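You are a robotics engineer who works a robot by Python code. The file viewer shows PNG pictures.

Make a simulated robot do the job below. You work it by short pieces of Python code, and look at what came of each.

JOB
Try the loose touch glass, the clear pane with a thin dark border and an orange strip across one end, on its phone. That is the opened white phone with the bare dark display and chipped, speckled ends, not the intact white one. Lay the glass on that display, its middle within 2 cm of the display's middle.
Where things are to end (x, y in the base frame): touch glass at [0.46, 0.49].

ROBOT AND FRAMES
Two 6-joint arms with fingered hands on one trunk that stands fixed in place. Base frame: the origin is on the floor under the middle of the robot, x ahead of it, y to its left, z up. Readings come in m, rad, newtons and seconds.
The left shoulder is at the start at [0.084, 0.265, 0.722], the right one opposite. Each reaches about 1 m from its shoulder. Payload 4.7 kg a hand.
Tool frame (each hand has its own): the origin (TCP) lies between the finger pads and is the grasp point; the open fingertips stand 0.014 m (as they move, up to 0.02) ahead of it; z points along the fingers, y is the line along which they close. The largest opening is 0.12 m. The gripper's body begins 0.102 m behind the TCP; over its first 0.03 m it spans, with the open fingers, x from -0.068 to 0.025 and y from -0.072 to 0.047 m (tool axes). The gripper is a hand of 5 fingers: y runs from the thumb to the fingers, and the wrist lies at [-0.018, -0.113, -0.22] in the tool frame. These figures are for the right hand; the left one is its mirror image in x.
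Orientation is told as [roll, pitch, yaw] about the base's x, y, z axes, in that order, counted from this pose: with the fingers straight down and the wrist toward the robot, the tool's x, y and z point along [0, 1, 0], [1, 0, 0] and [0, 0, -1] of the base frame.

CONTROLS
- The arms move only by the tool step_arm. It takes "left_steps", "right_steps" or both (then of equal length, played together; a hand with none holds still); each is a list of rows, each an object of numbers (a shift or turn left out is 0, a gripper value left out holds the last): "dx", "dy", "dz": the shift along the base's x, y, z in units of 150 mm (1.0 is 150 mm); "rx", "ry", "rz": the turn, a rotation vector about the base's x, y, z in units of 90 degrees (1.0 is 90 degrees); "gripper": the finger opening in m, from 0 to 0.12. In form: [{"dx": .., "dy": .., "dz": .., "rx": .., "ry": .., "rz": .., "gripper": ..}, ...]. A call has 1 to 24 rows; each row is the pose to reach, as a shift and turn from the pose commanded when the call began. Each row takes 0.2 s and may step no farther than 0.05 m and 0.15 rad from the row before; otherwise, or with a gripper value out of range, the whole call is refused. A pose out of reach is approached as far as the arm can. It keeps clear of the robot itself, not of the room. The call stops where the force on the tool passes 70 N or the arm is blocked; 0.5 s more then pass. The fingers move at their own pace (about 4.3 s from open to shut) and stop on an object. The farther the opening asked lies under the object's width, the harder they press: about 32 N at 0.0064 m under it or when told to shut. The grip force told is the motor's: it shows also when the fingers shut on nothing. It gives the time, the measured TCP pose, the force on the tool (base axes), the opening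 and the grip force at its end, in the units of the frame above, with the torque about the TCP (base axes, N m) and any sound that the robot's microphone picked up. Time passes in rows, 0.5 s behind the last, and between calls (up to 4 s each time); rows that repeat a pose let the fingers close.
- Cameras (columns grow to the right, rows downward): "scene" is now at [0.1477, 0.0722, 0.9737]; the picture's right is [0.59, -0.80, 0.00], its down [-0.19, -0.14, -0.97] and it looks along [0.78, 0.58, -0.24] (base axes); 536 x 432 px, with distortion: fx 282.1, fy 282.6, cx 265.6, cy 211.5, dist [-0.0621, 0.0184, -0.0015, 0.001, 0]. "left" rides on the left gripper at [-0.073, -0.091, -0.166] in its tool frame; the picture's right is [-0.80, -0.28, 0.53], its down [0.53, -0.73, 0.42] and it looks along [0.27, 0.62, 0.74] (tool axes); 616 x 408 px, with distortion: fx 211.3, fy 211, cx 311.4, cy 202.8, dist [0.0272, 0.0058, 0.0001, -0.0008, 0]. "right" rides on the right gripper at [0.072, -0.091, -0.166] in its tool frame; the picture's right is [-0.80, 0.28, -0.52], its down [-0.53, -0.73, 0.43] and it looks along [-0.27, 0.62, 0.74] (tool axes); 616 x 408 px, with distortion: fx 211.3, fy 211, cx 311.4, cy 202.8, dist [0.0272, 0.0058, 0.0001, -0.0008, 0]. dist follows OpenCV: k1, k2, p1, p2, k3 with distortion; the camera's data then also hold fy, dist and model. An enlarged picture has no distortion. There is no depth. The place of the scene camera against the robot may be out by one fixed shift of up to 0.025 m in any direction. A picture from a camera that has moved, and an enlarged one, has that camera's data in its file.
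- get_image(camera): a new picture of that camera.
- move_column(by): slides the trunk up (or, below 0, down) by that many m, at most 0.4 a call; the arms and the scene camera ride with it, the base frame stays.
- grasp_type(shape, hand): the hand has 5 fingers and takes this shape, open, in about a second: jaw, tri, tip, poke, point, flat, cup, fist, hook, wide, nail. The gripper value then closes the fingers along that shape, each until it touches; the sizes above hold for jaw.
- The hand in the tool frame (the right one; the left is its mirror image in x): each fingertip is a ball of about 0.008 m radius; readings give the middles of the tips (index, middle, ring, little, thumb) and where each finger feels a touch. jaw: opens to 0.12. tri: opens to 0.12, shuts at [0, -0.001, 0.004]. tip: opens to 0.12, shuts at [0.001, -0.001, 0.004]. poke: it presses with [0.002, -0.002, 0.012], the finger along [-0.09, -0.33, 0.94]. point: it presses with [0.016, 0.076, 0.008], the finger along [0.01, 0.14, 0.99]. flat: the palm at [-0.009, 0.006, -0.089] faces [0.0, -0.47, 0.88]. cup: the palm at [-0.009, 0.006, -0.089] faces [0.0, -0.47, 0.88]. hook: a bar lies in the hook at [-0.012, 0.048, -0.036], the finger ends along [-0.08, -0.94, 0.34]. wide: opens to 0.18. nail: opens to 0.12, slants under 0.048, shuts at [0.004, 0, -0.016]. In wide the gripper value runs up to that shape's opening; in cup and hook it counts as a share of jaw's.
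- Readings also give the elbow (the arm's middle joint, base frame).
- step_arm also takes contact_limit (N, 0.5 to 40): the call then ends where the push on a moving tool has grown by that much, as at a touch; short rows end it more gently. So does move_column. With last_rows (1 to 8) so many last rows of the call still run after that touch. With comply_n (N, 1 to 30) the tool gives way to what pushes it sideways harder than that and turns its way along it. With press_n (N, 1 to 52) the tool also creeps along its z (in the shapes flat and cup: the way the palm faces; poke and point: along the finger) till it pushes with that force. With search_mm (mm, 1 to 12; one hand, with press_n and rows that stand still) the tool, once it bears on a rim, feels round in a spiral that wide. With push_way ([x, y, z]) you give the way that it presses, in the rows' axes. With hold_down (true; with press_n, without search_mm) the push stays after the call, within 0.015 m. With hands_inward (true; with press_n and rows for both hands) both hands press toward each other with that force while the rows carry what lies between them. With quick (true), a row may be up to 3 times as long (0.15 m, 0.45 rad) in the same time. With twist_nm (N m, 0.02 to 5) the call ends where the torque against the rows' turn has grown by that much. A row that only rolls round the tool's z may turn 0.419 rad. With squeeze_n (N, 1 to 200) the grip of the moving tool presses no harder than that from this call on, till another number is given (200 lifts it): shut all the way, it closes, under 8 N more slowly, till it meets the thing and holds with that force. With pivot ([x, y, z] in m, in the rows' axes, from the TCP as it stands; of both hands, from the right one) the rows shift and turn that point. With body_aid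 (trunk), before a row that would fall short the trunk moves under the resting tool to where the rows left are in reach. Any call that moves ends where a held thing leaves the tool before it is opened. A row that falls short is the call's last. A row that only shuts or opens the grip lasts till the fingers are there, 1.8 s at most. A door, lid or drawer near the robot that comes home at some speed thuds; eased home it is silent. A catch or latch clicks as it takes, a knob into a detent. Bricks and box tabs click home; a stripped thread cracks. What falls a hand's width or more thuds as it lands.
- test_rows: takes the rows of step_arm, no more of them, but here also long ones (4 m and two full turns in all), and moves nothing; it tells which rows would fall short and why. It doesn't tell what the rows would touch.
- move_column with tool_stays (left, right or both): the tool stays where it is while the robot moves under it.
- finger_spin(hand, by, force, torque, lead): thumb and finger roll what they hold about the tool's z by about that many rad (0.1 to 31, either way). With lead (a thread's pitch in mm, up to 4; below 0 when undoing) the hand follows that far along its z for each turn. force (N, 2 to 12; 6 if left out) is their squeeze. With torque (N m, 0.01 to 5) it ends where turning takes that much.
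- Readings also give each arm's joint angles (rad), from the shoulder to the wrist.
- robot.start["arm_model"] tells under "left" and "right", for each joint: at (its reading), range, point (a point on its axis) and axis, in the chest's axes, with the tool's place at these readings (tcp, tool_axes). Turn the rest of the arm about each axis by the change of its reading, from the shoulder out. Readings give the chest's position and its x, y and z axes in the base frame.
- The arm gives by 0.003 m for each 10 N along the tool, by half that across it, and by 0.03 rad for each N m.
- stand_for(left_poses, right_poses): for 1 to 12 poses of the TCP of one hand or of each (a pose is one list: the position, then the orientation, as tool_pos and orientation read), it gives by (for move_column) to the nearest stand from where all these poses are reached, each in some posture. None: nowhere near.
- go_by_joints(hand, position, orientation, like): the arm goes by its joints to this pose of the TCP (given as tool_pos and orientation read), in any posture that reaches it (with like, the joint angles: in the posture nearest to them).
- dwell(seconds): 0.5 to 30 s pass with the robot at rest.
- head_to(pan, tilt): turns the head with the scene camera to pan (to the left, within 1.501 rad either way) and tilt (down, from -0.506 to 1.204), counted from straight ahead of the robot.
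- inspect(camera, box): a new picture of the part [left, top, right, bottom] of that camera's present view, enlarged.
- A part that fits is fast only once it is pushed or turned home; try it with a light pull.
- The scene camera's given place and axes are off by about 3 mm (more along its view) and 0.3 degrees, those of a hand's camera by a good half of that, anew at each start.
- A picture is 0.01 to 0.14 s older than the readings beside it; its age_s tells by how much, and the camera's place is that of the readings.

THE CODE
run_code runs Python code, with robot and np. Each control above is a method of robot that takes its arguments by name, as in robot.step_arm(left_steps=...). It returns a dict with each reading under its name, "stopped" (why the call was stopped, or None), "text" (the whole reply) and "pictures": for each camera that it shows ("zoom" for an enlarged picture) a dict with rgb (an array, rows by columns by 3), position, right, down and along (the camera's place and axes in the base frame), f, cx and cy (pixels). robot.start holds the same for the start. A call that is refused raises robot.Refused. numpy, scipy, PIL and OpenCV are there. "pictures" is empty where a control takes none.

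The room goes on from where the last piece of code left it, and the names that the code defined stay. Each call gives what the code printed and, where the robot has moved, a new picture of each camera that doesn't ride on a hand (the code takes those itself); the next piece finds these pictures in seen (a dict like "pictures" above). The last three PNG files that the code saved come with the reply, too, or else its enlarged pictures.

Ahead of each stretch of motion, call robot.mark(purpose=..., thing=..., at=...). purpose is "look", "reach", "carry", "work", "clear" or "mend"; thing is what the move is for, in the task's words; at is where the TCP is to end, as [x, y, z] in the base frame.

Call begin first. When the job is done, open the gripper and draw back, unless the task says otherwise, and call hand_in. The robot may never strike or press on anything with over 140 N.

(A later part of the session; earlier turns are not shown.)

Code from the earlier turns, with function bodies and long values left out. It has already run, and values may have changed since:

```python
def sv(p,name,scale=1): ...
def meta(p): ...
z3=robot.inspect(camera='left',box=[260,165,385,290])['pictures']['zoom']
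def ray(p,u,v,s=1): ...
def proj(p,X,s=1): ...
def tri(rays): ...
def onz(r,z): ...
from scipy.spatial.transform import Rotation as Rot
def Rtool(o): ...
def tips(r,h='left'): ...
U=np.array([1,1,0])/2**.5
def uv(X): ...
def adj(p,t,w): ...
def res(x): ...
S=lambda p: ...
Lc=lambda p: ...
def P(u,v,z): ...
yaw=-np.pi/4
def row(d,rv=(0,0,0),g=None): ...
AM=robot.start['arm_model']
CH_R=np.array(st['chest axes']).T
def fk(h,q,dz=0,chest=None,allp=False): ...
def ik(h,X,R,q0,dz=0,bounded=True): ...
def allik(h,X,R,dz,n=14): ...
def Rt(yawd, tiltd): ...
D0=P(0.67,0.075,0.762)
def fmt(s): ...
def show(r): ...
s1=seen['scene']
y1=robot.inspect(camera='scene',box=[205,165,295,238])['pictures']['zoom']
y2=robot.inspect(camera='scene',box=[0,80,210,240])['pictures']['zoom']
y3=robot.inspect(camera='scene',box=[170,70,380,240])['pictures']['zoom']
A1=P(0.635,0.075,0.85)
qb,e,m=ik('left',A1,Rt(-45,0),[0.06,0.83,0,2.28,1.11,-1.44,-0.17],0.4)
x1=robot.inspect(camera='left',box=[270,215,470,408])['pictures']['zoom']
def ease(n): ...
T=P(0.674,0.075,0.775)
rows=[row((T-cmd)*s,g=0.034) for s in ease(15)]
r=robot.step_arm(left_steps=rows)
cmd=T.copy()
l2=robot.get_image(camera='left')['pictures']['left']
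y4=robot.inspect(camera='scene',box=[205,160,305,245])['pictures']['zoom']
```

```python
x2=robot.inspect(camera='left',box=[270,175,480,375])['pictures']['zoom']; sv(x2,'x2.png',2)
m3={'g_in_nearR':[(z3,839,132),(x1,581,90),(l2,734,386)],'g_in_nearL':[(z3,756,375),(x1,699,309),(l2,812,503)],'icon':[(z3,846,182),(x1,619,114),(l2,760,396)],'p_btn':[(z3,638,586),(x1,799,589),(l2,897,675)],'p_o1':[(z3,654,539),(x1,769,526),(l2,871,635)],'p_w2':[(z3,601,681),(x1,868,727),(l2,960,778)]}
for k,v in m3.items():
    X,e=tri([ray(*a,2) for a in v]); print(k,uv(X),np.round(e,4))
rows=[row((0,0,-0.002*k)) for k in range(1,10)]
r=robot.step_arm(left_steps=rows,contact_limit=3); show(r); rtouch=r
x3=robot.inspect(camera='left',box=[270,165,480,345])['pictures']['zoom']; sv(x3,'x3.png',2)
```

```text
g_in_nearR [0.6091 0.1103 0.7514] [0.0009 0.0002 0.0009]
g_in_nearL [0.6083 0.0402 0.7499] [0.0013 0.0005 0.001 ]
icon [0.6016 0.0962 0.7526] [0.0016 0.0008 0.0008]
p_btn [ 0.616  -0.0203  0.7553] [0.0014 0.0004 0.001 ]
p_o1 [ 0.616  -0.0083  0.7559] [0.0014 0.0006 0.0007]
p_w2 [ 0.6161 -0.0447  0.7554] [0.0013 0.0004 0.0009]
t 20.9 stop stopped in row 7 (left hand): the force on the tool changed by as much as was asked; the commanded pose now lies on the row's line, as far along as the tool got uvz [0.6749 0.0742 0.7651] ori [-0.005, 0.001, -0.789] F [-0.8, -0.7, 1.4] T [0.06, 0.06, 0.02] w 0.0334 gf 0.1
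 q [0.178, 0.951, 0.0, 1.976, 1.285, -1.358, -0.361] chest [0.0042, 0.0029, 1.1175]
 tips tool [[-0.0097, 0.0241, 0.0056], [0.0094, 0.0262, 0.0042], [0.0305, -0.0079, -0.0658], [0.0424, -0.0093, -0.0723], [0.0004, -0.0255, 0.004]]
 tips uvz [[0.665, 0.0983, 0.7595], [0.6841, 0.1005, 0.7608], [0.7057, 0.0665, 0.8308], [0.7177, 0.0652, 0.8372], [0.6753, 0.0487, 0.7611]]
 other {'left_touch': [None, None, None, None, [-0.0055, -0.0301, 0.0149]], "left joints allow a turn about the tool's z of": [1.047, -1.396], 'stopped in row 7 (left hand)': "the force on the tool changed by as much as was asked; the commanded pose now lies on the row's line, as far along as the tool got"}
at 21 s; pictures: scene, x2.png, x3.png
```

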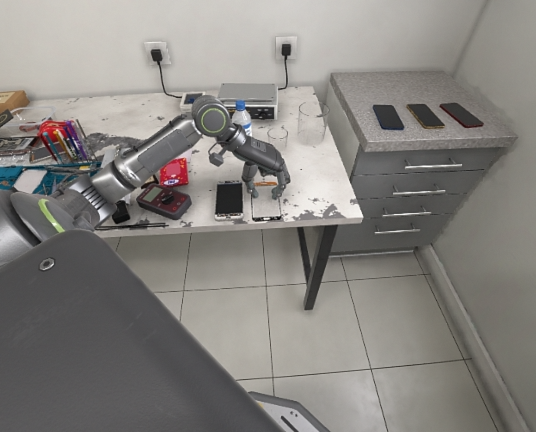

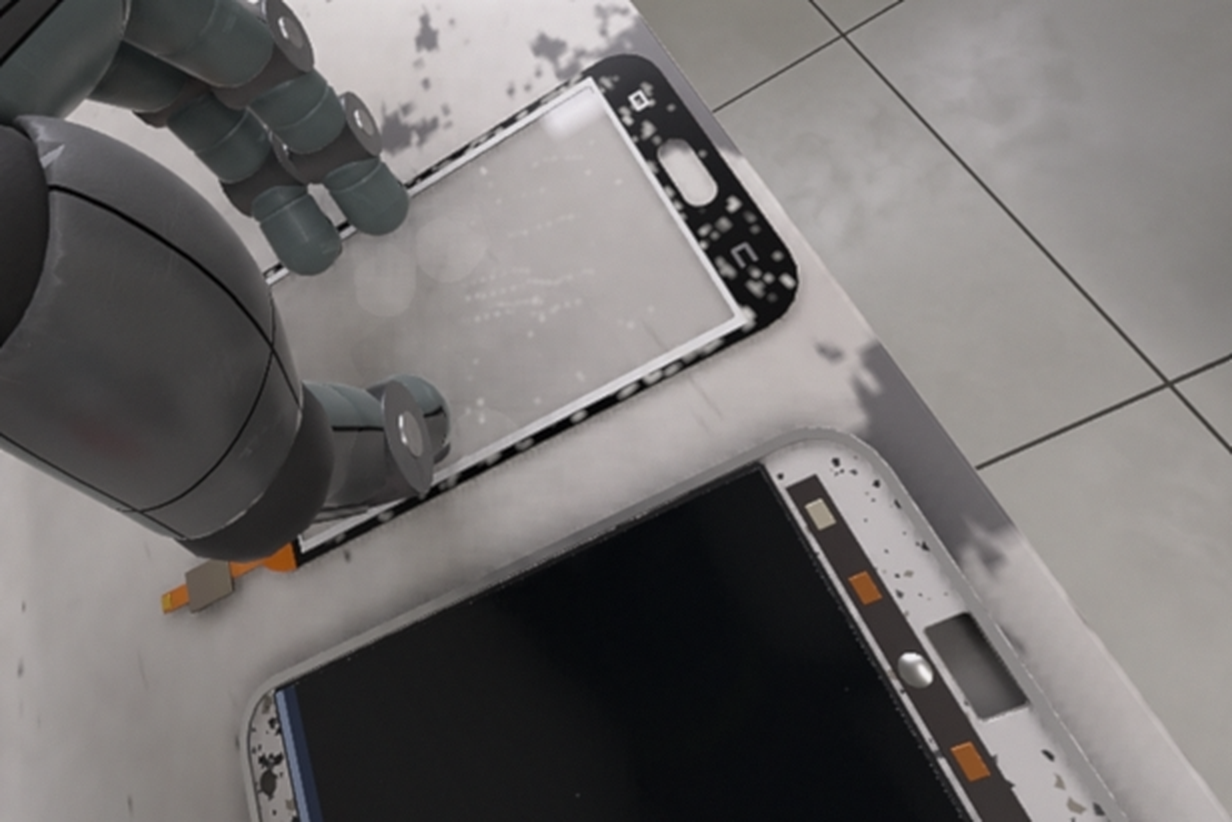

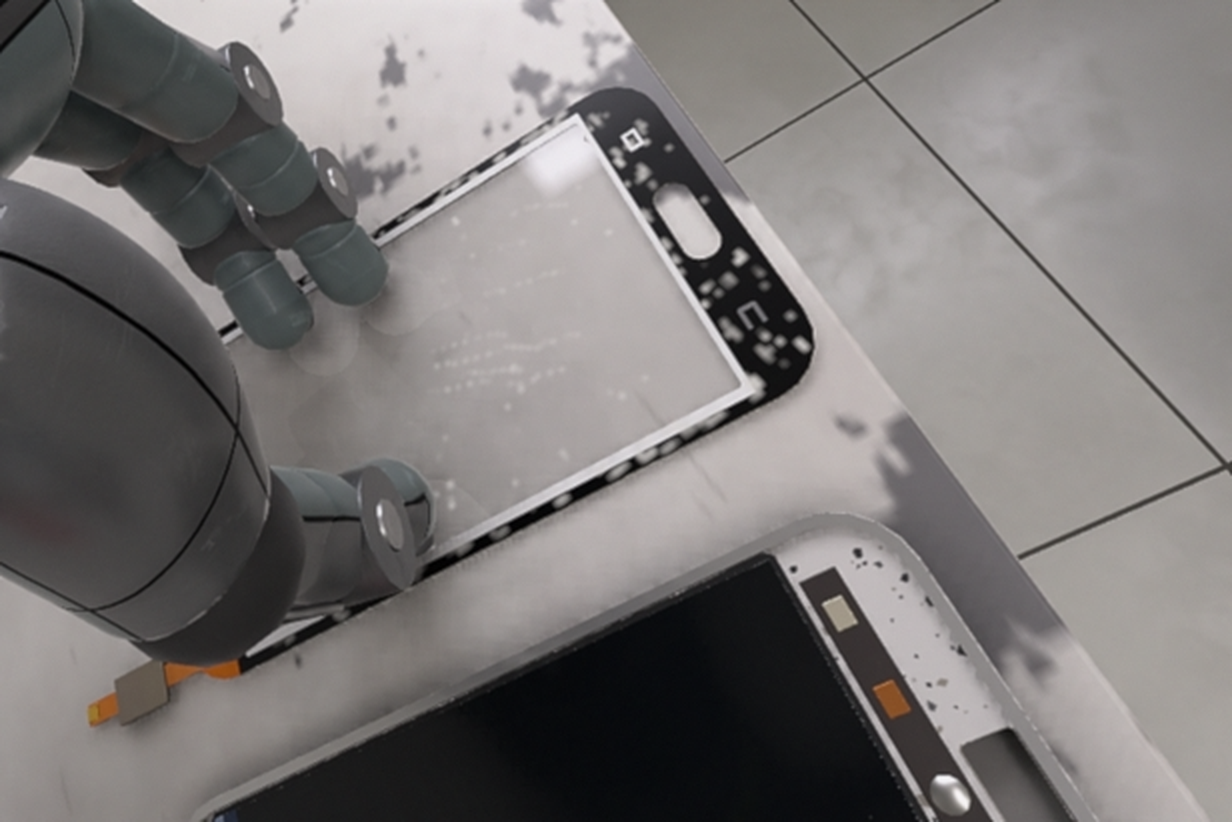

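```python
robot.mark(purpose='work',thing='touch glass',at=[float(x) for x in P(0.616,0.075,0.764)])
rows=[row((0,0,0))]*2+[row(-U*0.004*k) for k in range(1,6)]
r=robot.step_arm(left_steps=rows,press_n=4); show(r)
x4=robot.inspect(camera='left',box=[270,165,480,345])['pictures']['zoom']; sv(x4,'x4.png',2)
y5=robot.inspect(camera='scene',box=[205,160,305,245])['pictures']['zoom']; sv(y5,'y5.png',2)
```

```text
t 23.0 stop None uvz [0.6541 0.0753 0.7653] ori [-0.003, -0.002, -0.79] F [1.1, -0.1, 7.9] T [-0.06, 0.0, 0.02] w 0.0367 gf 0.1
 q [0.154, 0.942, 0.0, 2.037, 1.262, -1.354, -0.318] chest [0.0037, 0.0025, 1.1176]
 tips tool [[-0.0112, 0.0276, 0.0045], [0.0107, 0.0253, 0.0043], [0.03, -0.0088, -0.066], [0.0426, -0.0102, -0.0742], [0.0005, -0.0283, 0.0028]]
 tips uvz [[0.6428, 0.1029, 0.7609], [0.6647, 0.1007, 0.761], [0.6844, 0.0665, 0.8312], [0.697, 0.0652, 0.8394], [0.6548, 0.047, 0.7624]]
 other {'left_touch': [[-0.013, 0.029, 0.0154], None, None, None, [-0.0035, -0.0322, 0.0144]], "left joints allow a turn about the tool's z of": [1.047, -1.396]}
at 23 s; pictures: scene, x4.png, y5.png
```

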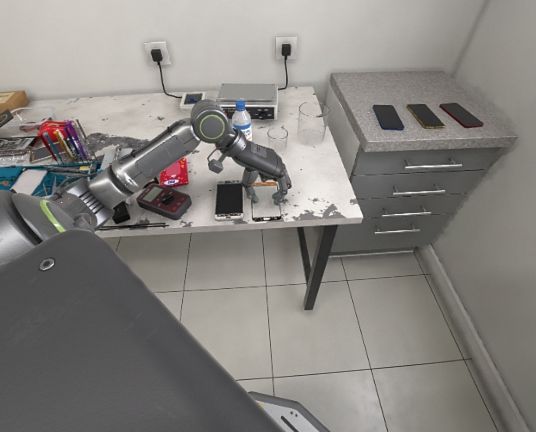

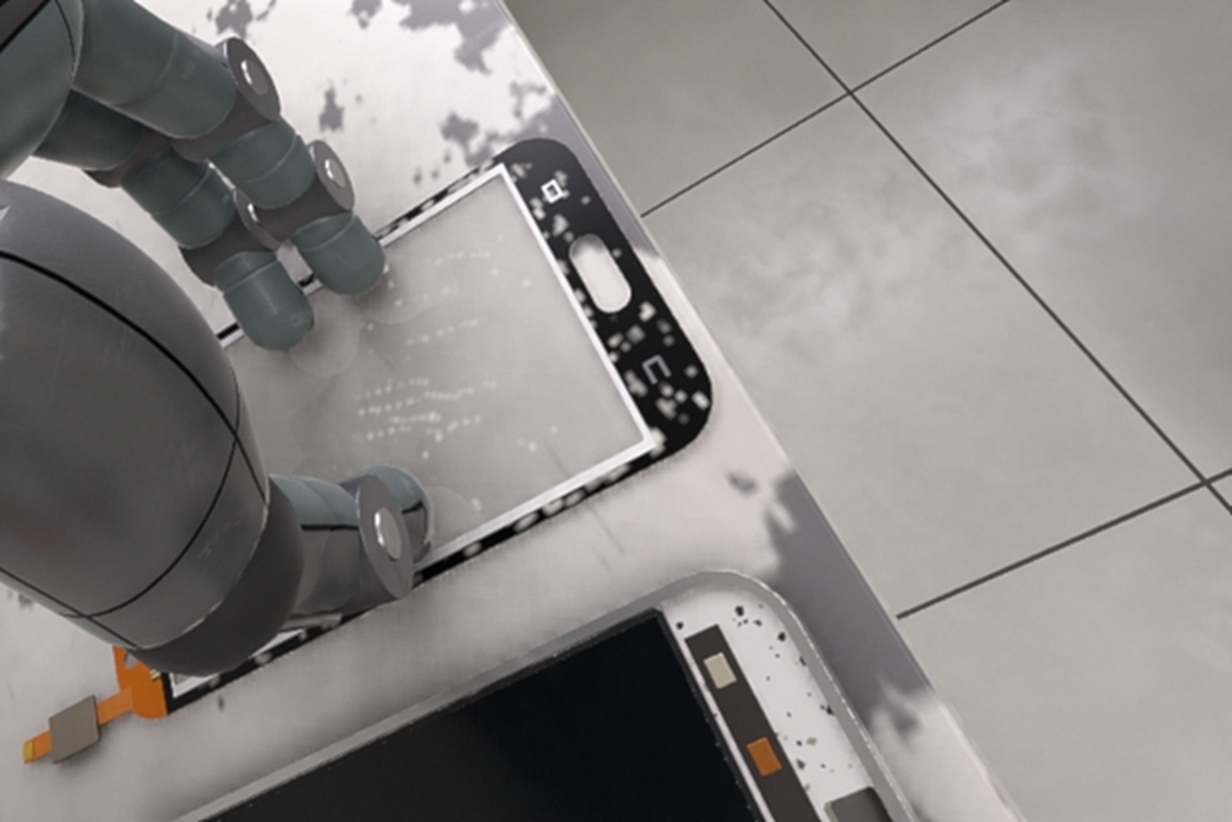

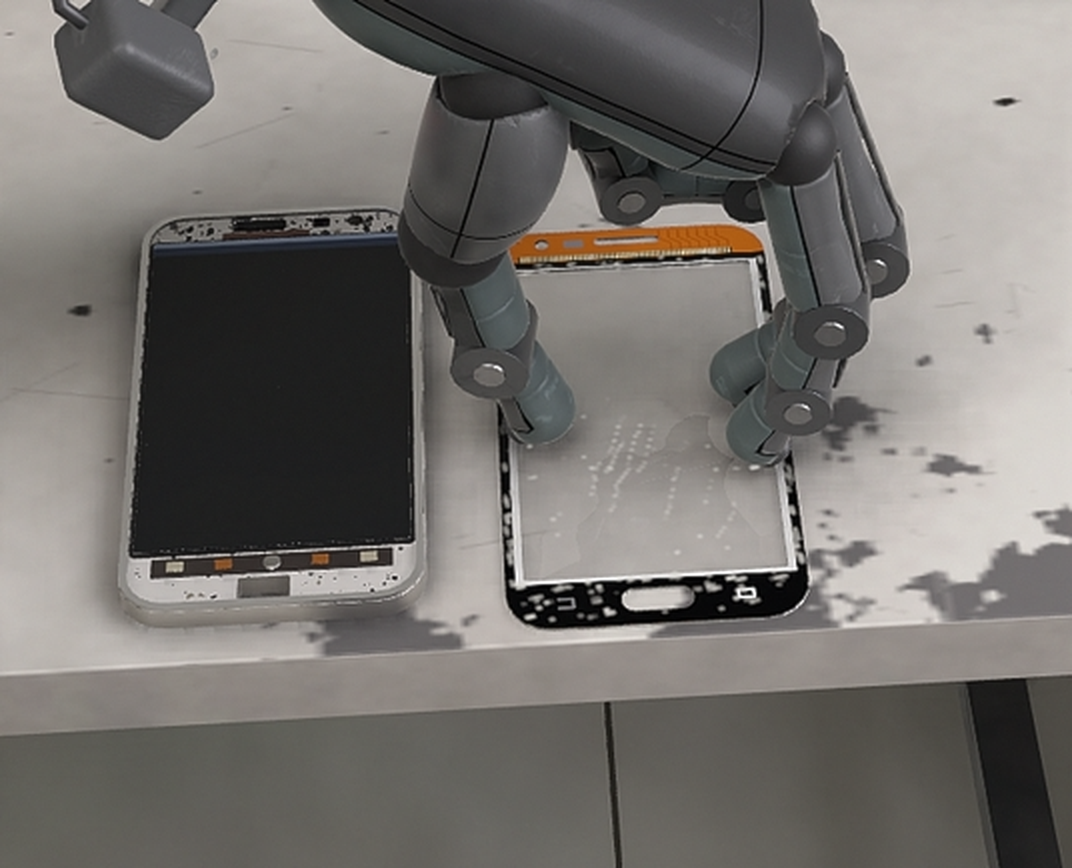

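```python
cur=np.array(r['left_tool_pos'])
T=P(0.668,0.144,0.773)
robot.mark(purpose='mend',thing='touch glass',at=[float(x) for x in P(0.668,0.144,0.766)])
n=16; rows=[]
for k in range(1,n+1):
    s=max(0,(k-2)/(n-2)); s=s*s*(3-2*s)
    lift=0.014*min(1,k/2)
    d=(T-cur)*s; d[2]=lift*(1-s)+(T[2]-cur[2]+0.001)*s
    rows.append(row(d,-0.045*U*s,g=0.12 if k>=2 else None))
print(robot.test_rows(left_steps=rows)['text'])
r=robot.step_arm(left_steps=rows); show(r)
x5=robot.inspect(camera='left',box=[260,160,500,400])['pictures']['zoom']; sv(x5,'x5.png',2)
y6=robot.inspect(camera='scene',box=[215,150,345,255])['pictures']['zoom']; sv(y6,'y6.png',2)
```

```text
every row is in reach
left fingertips at the last pose, as now bent (base frame): [[0.587, 0.343, 0.768], [0.599, 0.36, 0.768], [0.587, 0.401, 0.837], [0.595, 0.411, 0.845], [0.555, 0.391, 0.767]]
t 26.6 stop None uvz [0.6679 0.1436 0.771 ] ori [-0.005, -0.043, -0.782] F [0.0, -0.4, 0.4] T [0.0, 0.01, -0.01] w 0.1185 gf 0.0
 q [0.298, 0.78, 0.0, 1.95, 1.159, -1.457, -0.326] chest [0.0045, 0.0027, 1.1175]
 tips tool [[-0.0108, 0.068, 0.004], [0.0099, 0.0683, 0.0047], [0.03, -0.0088, -0.066], [0.0426, -0.0102, -0.0742], [-0.0003, -0.0688, 0.0039]]
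 tips uvz [[0.6573, 0.2118, 0.77], [0.678, 0.212, 0.7692], [0.6982, 0.1319, 0.8364], [0.7108, 0.1301, 0.8445], [0.6673, 0.075, 0.7641]]
 other {"left joints allow a turn about the tool's z of": [1.047, -1.396]}
at 27 s; pictures: scene, x5.png, y6.png
```

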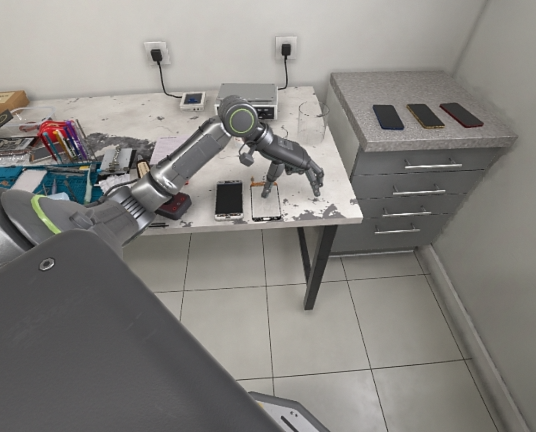

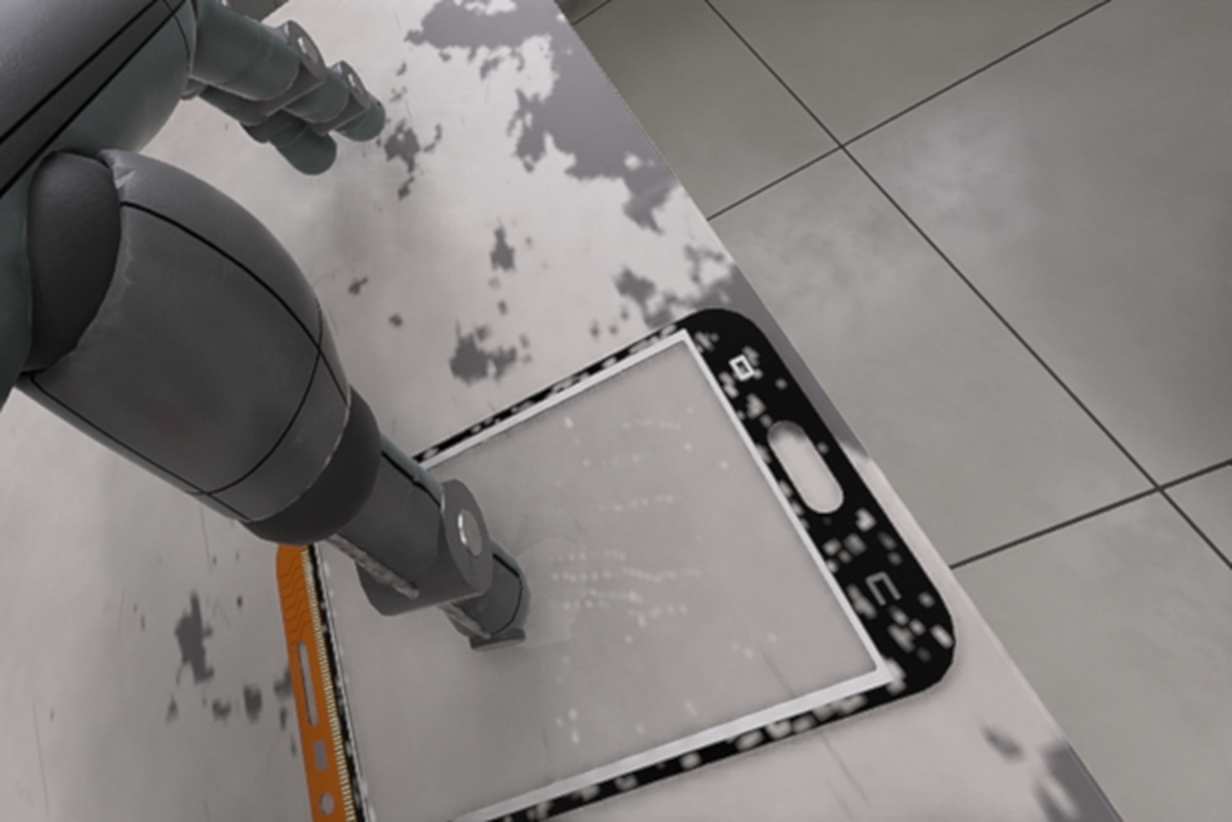

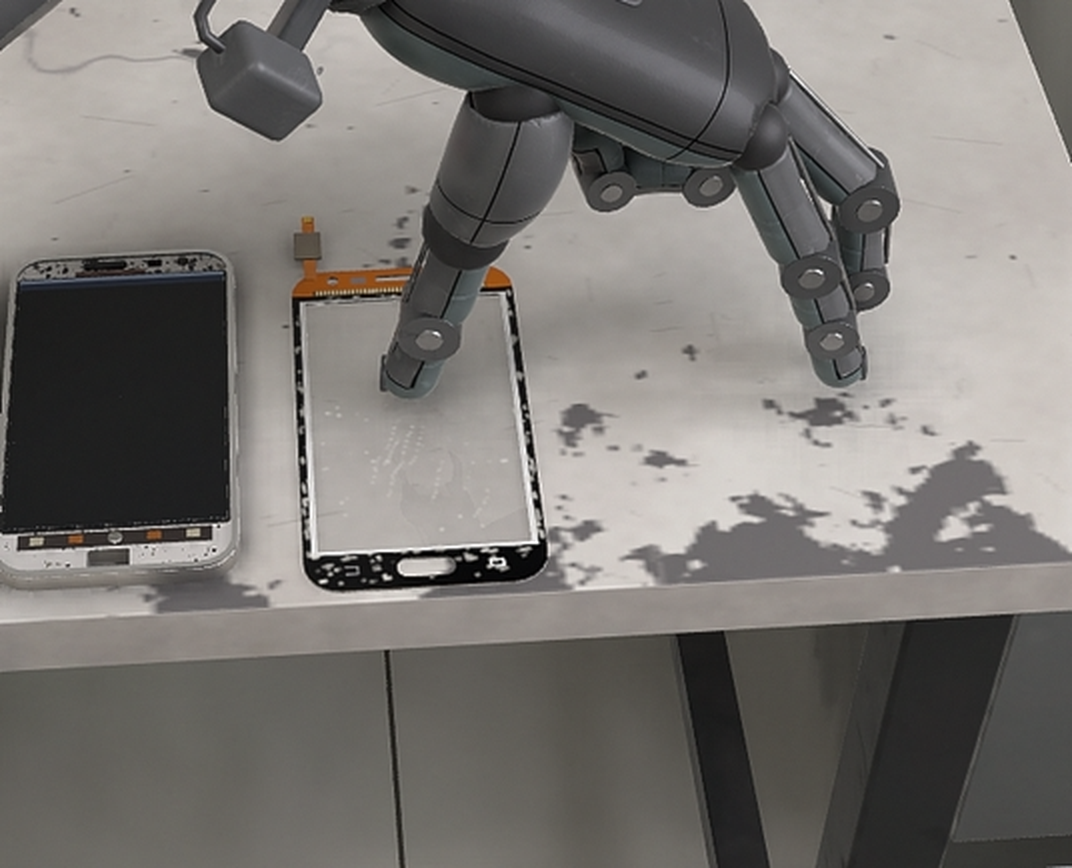

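```python
print('elbow',uv(np.array(r['left_elbow'])))
q,e,m=ik('left',P(0.608,0.144,0.766),Rtool(r['left_orientation']),r['left_joint angles'],0.4); print(q,e,m,[uv(x) for x in fk('left',q,0.4,allp=True)[2][3:6]])
robot.mark(purpose='work',thing='touch glass',at=[float(x) for x in P(0.611,0.144,0.767)])
rows=[row((0,0,-0.001)),row((0,0,-0.002)),row((0,0,-0.002)),row((0,0,-0.002))]+[row(-U*0.004*k+[0,0,-0.002]) for k in range(1,8)]
r=robot.step_arm(left_steps=rows,press_n=3); show(r)
x6=robot.inspect(camera='left',box=[260,160,500,400])['pictures']['zoom']; sv(x6,'x6.png',2)
y7=robot.inspect(camera='scene',box=[215,150,345,255])['pictures']['zoom']; sv(y7,'y7.png',2)
```

```text
elbow [ 0.552  -0.2428  0.839 ]
[ 0.2388  0.7063  0.      2.1052  1.0775 -1.5108 -0.2367] 1.153355018558816e-09 0.4080972330007615 [array([ 0.521 , -0.239 ,  0.8122]), array([ 0.5735, -0.1532,  0.8548]), array([0.6266, 0.0211, 0.9811])]
t 29.5 stop None uvz [0.6415 0.143  0.7642] ori [-0.001, -0.039, -0.785] F [-0.5, 1.2, 3.8] T [0.22, 0.22, -0.03] w 0.1185 gf 0.0
 q [0.265, 0.742, 0.0, 2.026, 1.114, -1.482, -0.29] chest [0.004, 0.0025, 1.1168]
 tips tool [[-0.0108, 0.068, 0.004], [0.0099, 0.0683, 0.0047], [0.03, -0.0088, -0.066], [0.0426, -0.0102, -0.0742], [-0.0016, -0.0692, 0.0023]]
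 tips uvz [[0.6307, 0.2111, 0.7629], [0.6514, 0.2114, 0.7622], [0.6715, 0.1316, 0.8298], [0.6842, 0.1299, 0.8379], [0.6399, 0.0739, 0.7592]]
 other {'left_touch': [None, None, None, None, [-0.0006, -0.07, 0.0103]], "left joints allow a turn about the tool's z of": [1.047, -1.396]}
at 30 s; pictures: scene, x6.png, y7.png
```

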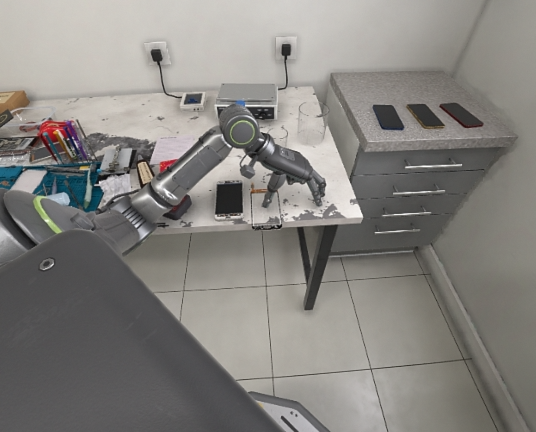

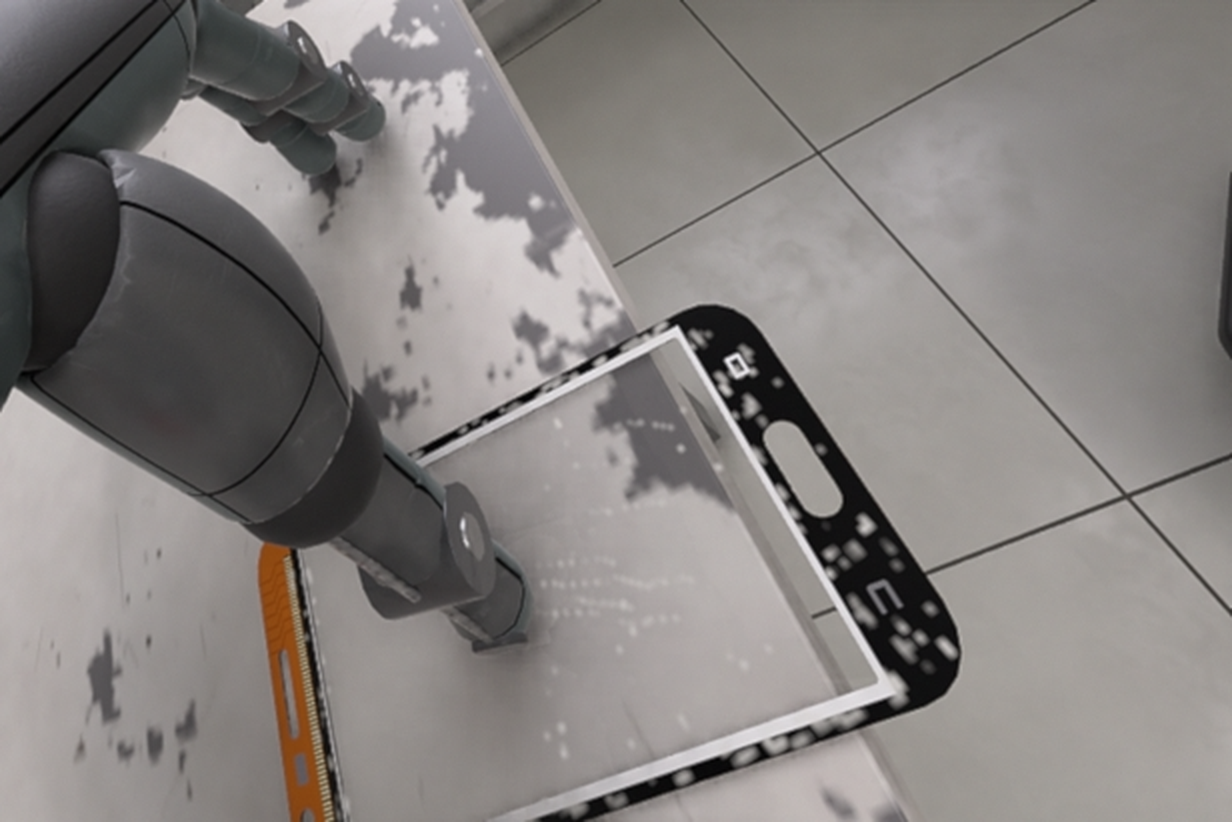

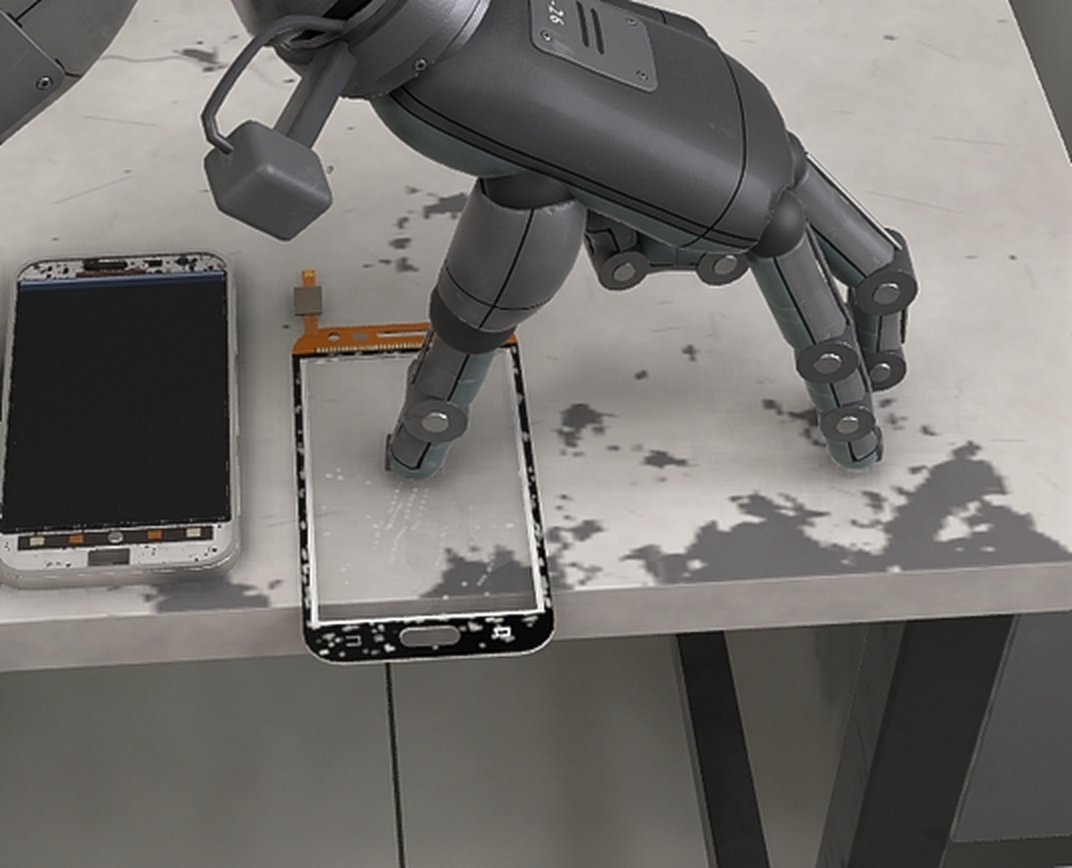

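```python
ZG=0.7507
def gp(c,pts,z=ZG):
    for n,p in pts.items(): print('  ',n,uv(onz(ray(c,*p,2),z)))
gp(x5,dict(nR=(686,330),nL=(895,684),e1=(735,265),e2=(1120,818)))
gp(x6,dict(nR=(678,325),nL=(895,695),e1=(622,315),e2=(905,815)))
gp(S(y6),dict(nR=(539,543),nL=(313,558)))
gp(S(y7),dict(nR=(545,611),nL=(314,626)))
print('elbow',uv(np.array(r['left_elbow'])))
ye=robot.inspect(camera='scene',box=[50,140,230,285])['pictures']['zoom']; sv(ye,'ye.png',2)
E=np.array(r['left_elbow']); print(proj(S(ye),E,2),'px/mm',2*ye['f']/((E-ye['position'])@ye['along'])/1000)
```

```text
nR [0.6081 0.1108 0.7507]
   nL [0.6084 0.0392 0.7507]
   e1 [0.5904 0.1193 0.7507]
   e2 [0.5899 0.017  0.7507]
   nR [0.5809 0.1094 0.7507]
   nL [0.5814 0.0384 0.7507]
   e1 [0.591  0.1176 0.7507]
   e2 [0.5895 0.0248 0.7507]
   nR [0.6058 0.11   0.7507]
   nL [0.6043 0.0399 0.7507]
   nR [0.5787 0.1091 0.7507]
   nL [0.5776 0.0392 0.7507]
elbow [ 0.5341 -0.2428  0.8244]
[447.0244 516.1376] px/mm 2.6195354812262273
at 30 s; pictures: ye.png
```

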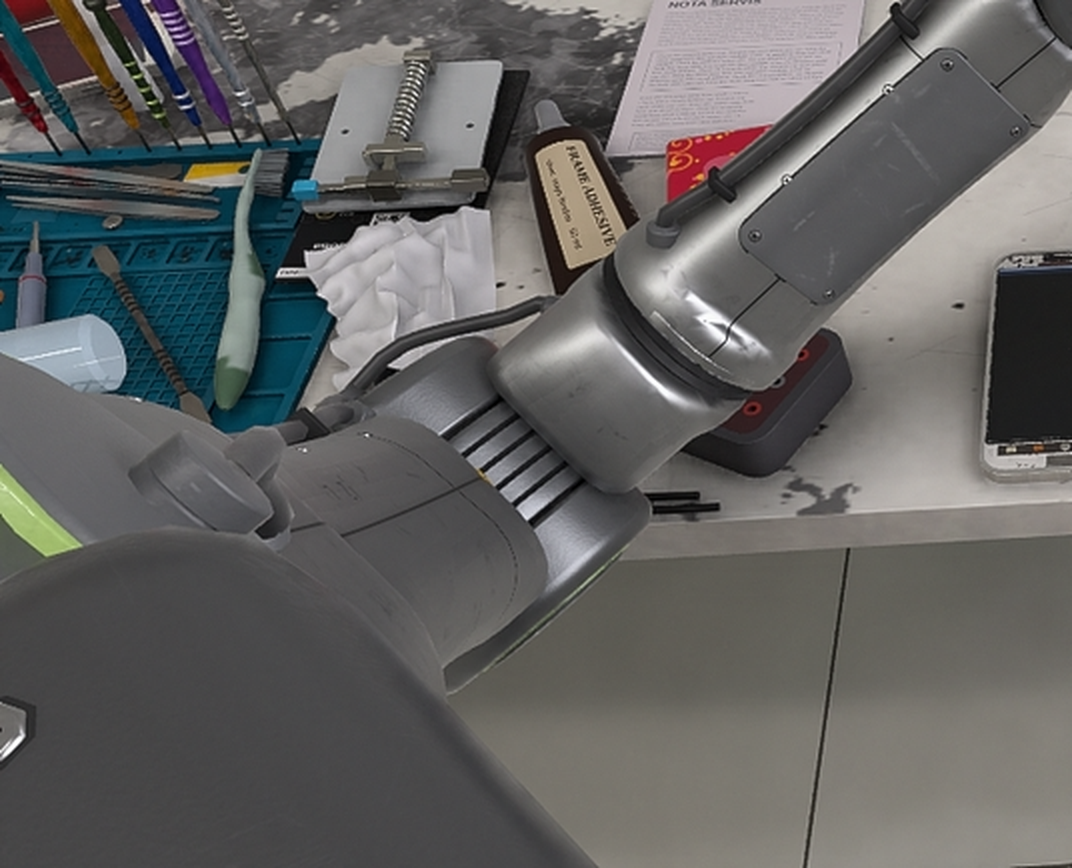

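```python
def elbow_clear(q,dz=0.4):
    m=AM['left'];R=np.eye(3)
    for i in (0,1):
        a=np.array(m['axis'][i]);R=R@Rot.from_rotvec(a/np.linalg.norm(a)*(q[i]-m['at'][i])).as_matrix()
    ax=CH_R@R@np.array(m['axis'][3]); E=fk('left',q,dz,allp=True)[2][3]
    e1=np.cross(ax,[0,0,1]);e1/=np.linalg.norm(e1);e2=np.cross(ax,e1)
    pts=np.array([uv(E+h*ax+0.06*(np.cos(t)*e1+np.sin(t)*e2)) for h in np.linspace(-0.06,0.06,7) for t in np.linspace(0,6.28,48)])
    return np.hypot(np.maximum(0,0.59-pts[:,0]),np.maximum(0,pts[:,2]-0.75)).min(),uv(E),uv(ax)
cl=[]
for X,R_ in [(P(0.6415,0.143,0.764),Rtool(r['left_orientation'])),(P(0.625,0.143,0.764),Rtool(r['left_orientation'])),(P(0.61,0.143,0.764),Rtool(r['left_orientation'])),(P(0.567,0.075,0.753),Rt(-45,0))]:
    q,e,m=ik('left',X,R_,r['left_joint angles'],0.4); c=elbow_clear(q); cl.append(c[0]); print(c,m)
if min(cl)>0.008:
    rows=[row(-U*0.031*s) for s in ease(9)]
    r=robot.step_arm(left_steps=rows,press_n=3); show(r)
    x7=robot.inspect(camera='left',box=[260,160,500,400])['pictures']['zoom']; sv(x7,'x7.png',2)
    y8=robot.inspect(camera='scene',box=[215,160,345,265])['pictures']['zoom']; sv(y8,'y8.png',2)
```

```text
(np.float64(0.02803164676933055), array([ 0.5347, -0.2396,  0.8253]), array([-0.4453,  0.6046, -0.6605])) 0.5071784980696159
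(np.float64(0.030749752538036773), array([ 0.5276, -0.2398,  0.8185]), array([-0.4601,  0.605 , -0.6499])) 0.4577987676418376
(np.float64(0.03321861146547724), array([ 0.5208, -0.2392,  0.812 ]), array([-0.4743,  0.6064, -0.6382])) 0.41392986042726276
(np.float64(0.061343087581876864), array([ 0.5001, -0.3229,  0.8346]), array([-0.4528,  0.496 , -0.7409])) 0.2465305908444142
t 32.0 stop None uvz [0.6102 0.1433 0.7631] ori [-0.004, -0.042, -0.786] F [0.3, -0.7, 0.7] T [0.09, 0.06, 0.0] w 0.1165 gf 0.1
 q [0.236, 0.709, 0.0, 2.117, 1.075, -1.511, -0.234] chest [0.0042, 0.0025, 1.1168]
 tips tool [[-0.0108, 0.068, 0.004], [0.0099, 0.0683, 0.0047], [0.03, -0.0088, -0.066], [0.0426, -0.0102, -0.0742], [-0.0014, -0.0702, 0.0004]]
 tips uvz [[0.5994, 0.2114, 0.762], [0.6201, 0.2117, 0.7612], [0.6405, 0.1317, 0.8286], [0.6531, 0.13, 0.8366], [0.6089, 0.0731, 0.7598]]
 other {'left_touch': [None, None, None, None, [-0.0006, -0.0697, 0.0109]], "left joints allow a turn about the tool's z of": [1.047, -1.222]}
at 32 s; pictures: scene, x7.png, y8.png
```

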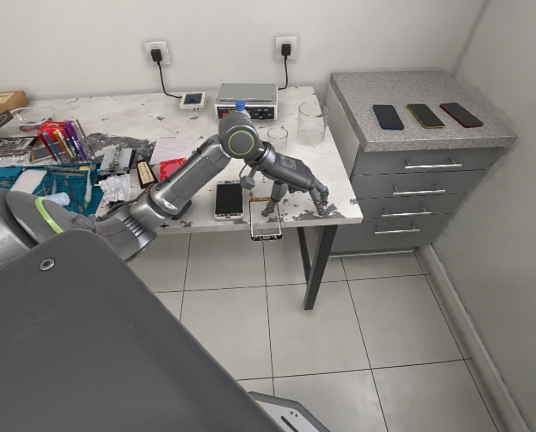

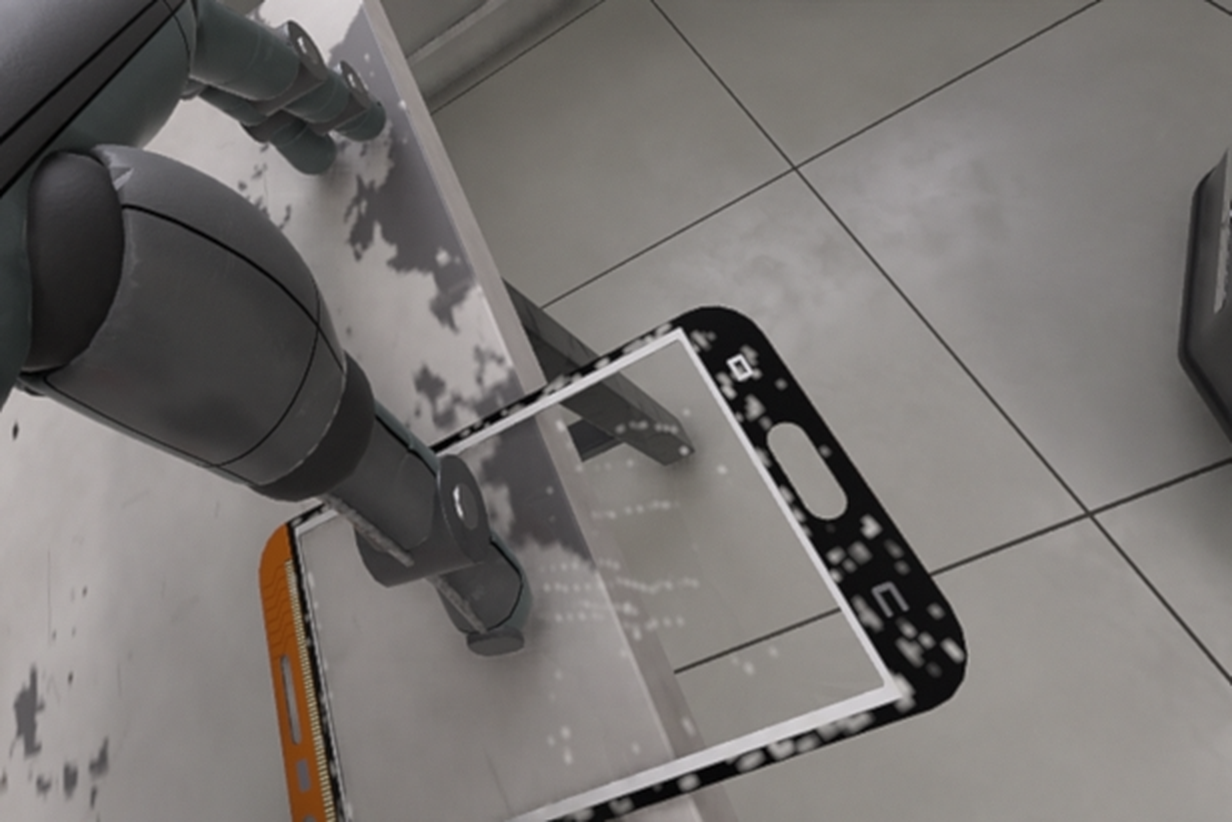

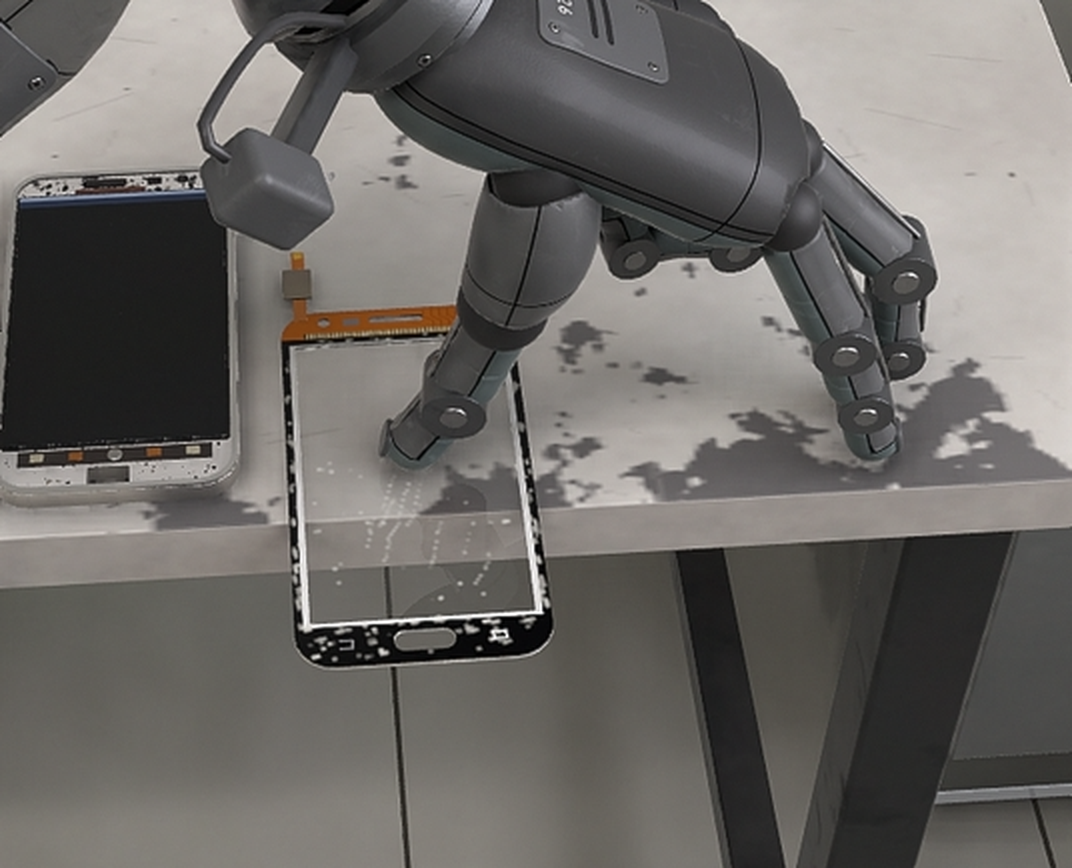

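```python
gp(x7,dict(nR=(681,328),nL=(901,697),fR=(291,524),e1=(420,160),e2=(700,815),oR=(665,319),oR2=(440,441),oL=(925,712),oL2=(600,820)))
gp(S(y8),dict(nR=(543,612),nL=(303,629),fL=(290,345)))
cur=np.array(r['left_tool_pos']); c=uv(cur)
GT=np.array([0.566,0.0735,0.7535])
from scipy.interpolate import PchipInterpolator
def path(wp,ks):
    f=PchipInterpolator(ks,np.array(wp),axis=0); return f(np.arange(1,ks[-1]+1))
wp=[c,[c[0],c[1],0.775],[0.590,0.112,0.783],[0.566,0.076,0.776],[GT[0],GT[1],0.764],GT]
ks=[0,2,5,9,11,14]
pts=path(wp,ks); rows=[]
for k,p in enumerate(pts,1):
    s=np.clip((k-2)/7,0,1)
    rows.append(row(P(*p)-cur,0.045*U*s,g=0.096 if k>=6 else None))
print(robot.test_rows(left_steps=rows)['text'])
robot.mark(purpose='reach',thing='touch glass',at=[float(x) for x in P(*GT)])
r=robot.step_arm(left_steps=rows[:10]); show(r); done=pts[9]
x8=robot.inspect(camera='left',box=[230,160,440,350])['pictures']['zoom']; sv(x8,'x8.png',2)
y9=robot.inspect(camera='scene',box=[205,165,315,255])['pictures']['zoom']; sv(y9,'y9.png',2); print(done)
```

```text
nR [0.548  0.1094 0.7507]
   nL [0.548  0.0386 0.7507]
   fR [0.6638 0.1103 0.7507]
   e1 [0.5913 0.1943 0.7507]
   e2 [0.5882 0.0324 0.7507]
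   oR [0.5501 0.1129 0.7507]
   oR2 [0.6142 0.1118 0.7507]
   oL [0.546  0.0359 0.7507]
   oL2 [0.6064 0.0358 0.7507]
   nR [0.5473 0.1056 0.7507]
   nL [0.5458 0.0351 0.7507]
   fL [0.6596 0.0344 0.7507]
every row is in reach
left fingertips at the last pose, as now bent (base frame): [[0.493, 0.292, 0.75], [0.508, 0.307, 0.749], [0.467, 0.375, 0.82], [0.476, 0.385, 0.828], [0.4, 0.399, 0.754]]
t 34.8 stop None uvz [0.5662 0.0743 0.7719] ori [0.002, -0.004, -0.782] F [-0.4, 1.5, -1.3] T [0.01, 0.02, 0.0] w 0.0972 gf 0.0
 q [0.08, 0.878, 0.0, 2.311, 1.141, -1.431, -0.11] chest [0.0038, 0.0028, 1.1168]
 tips tool [[-0.0103, 0.056, 0.0052], [0.0094, 0.0567, 0.0053], [0.0281, -0.0084, -0.0659], [0.0445, -0.0102, -0.0744], [0.0002, -0.0572, 0.0039]]
 tips uvz [[0.5561, 0.1304, 0.7669], [0.5758, 0.131, 0.7668], [0.5941, 0.0656, 0.8378], [0.6105, 0.0637, 0.8463], [0.5662, 0.0171, 0.7678]]
 other {"left joints allow a turn about the tool's z of": [1.047, -0.698]}
[0.566  0.0742 0.7704]
at 35 s; pictures: scene, x8.png, y9.png
```

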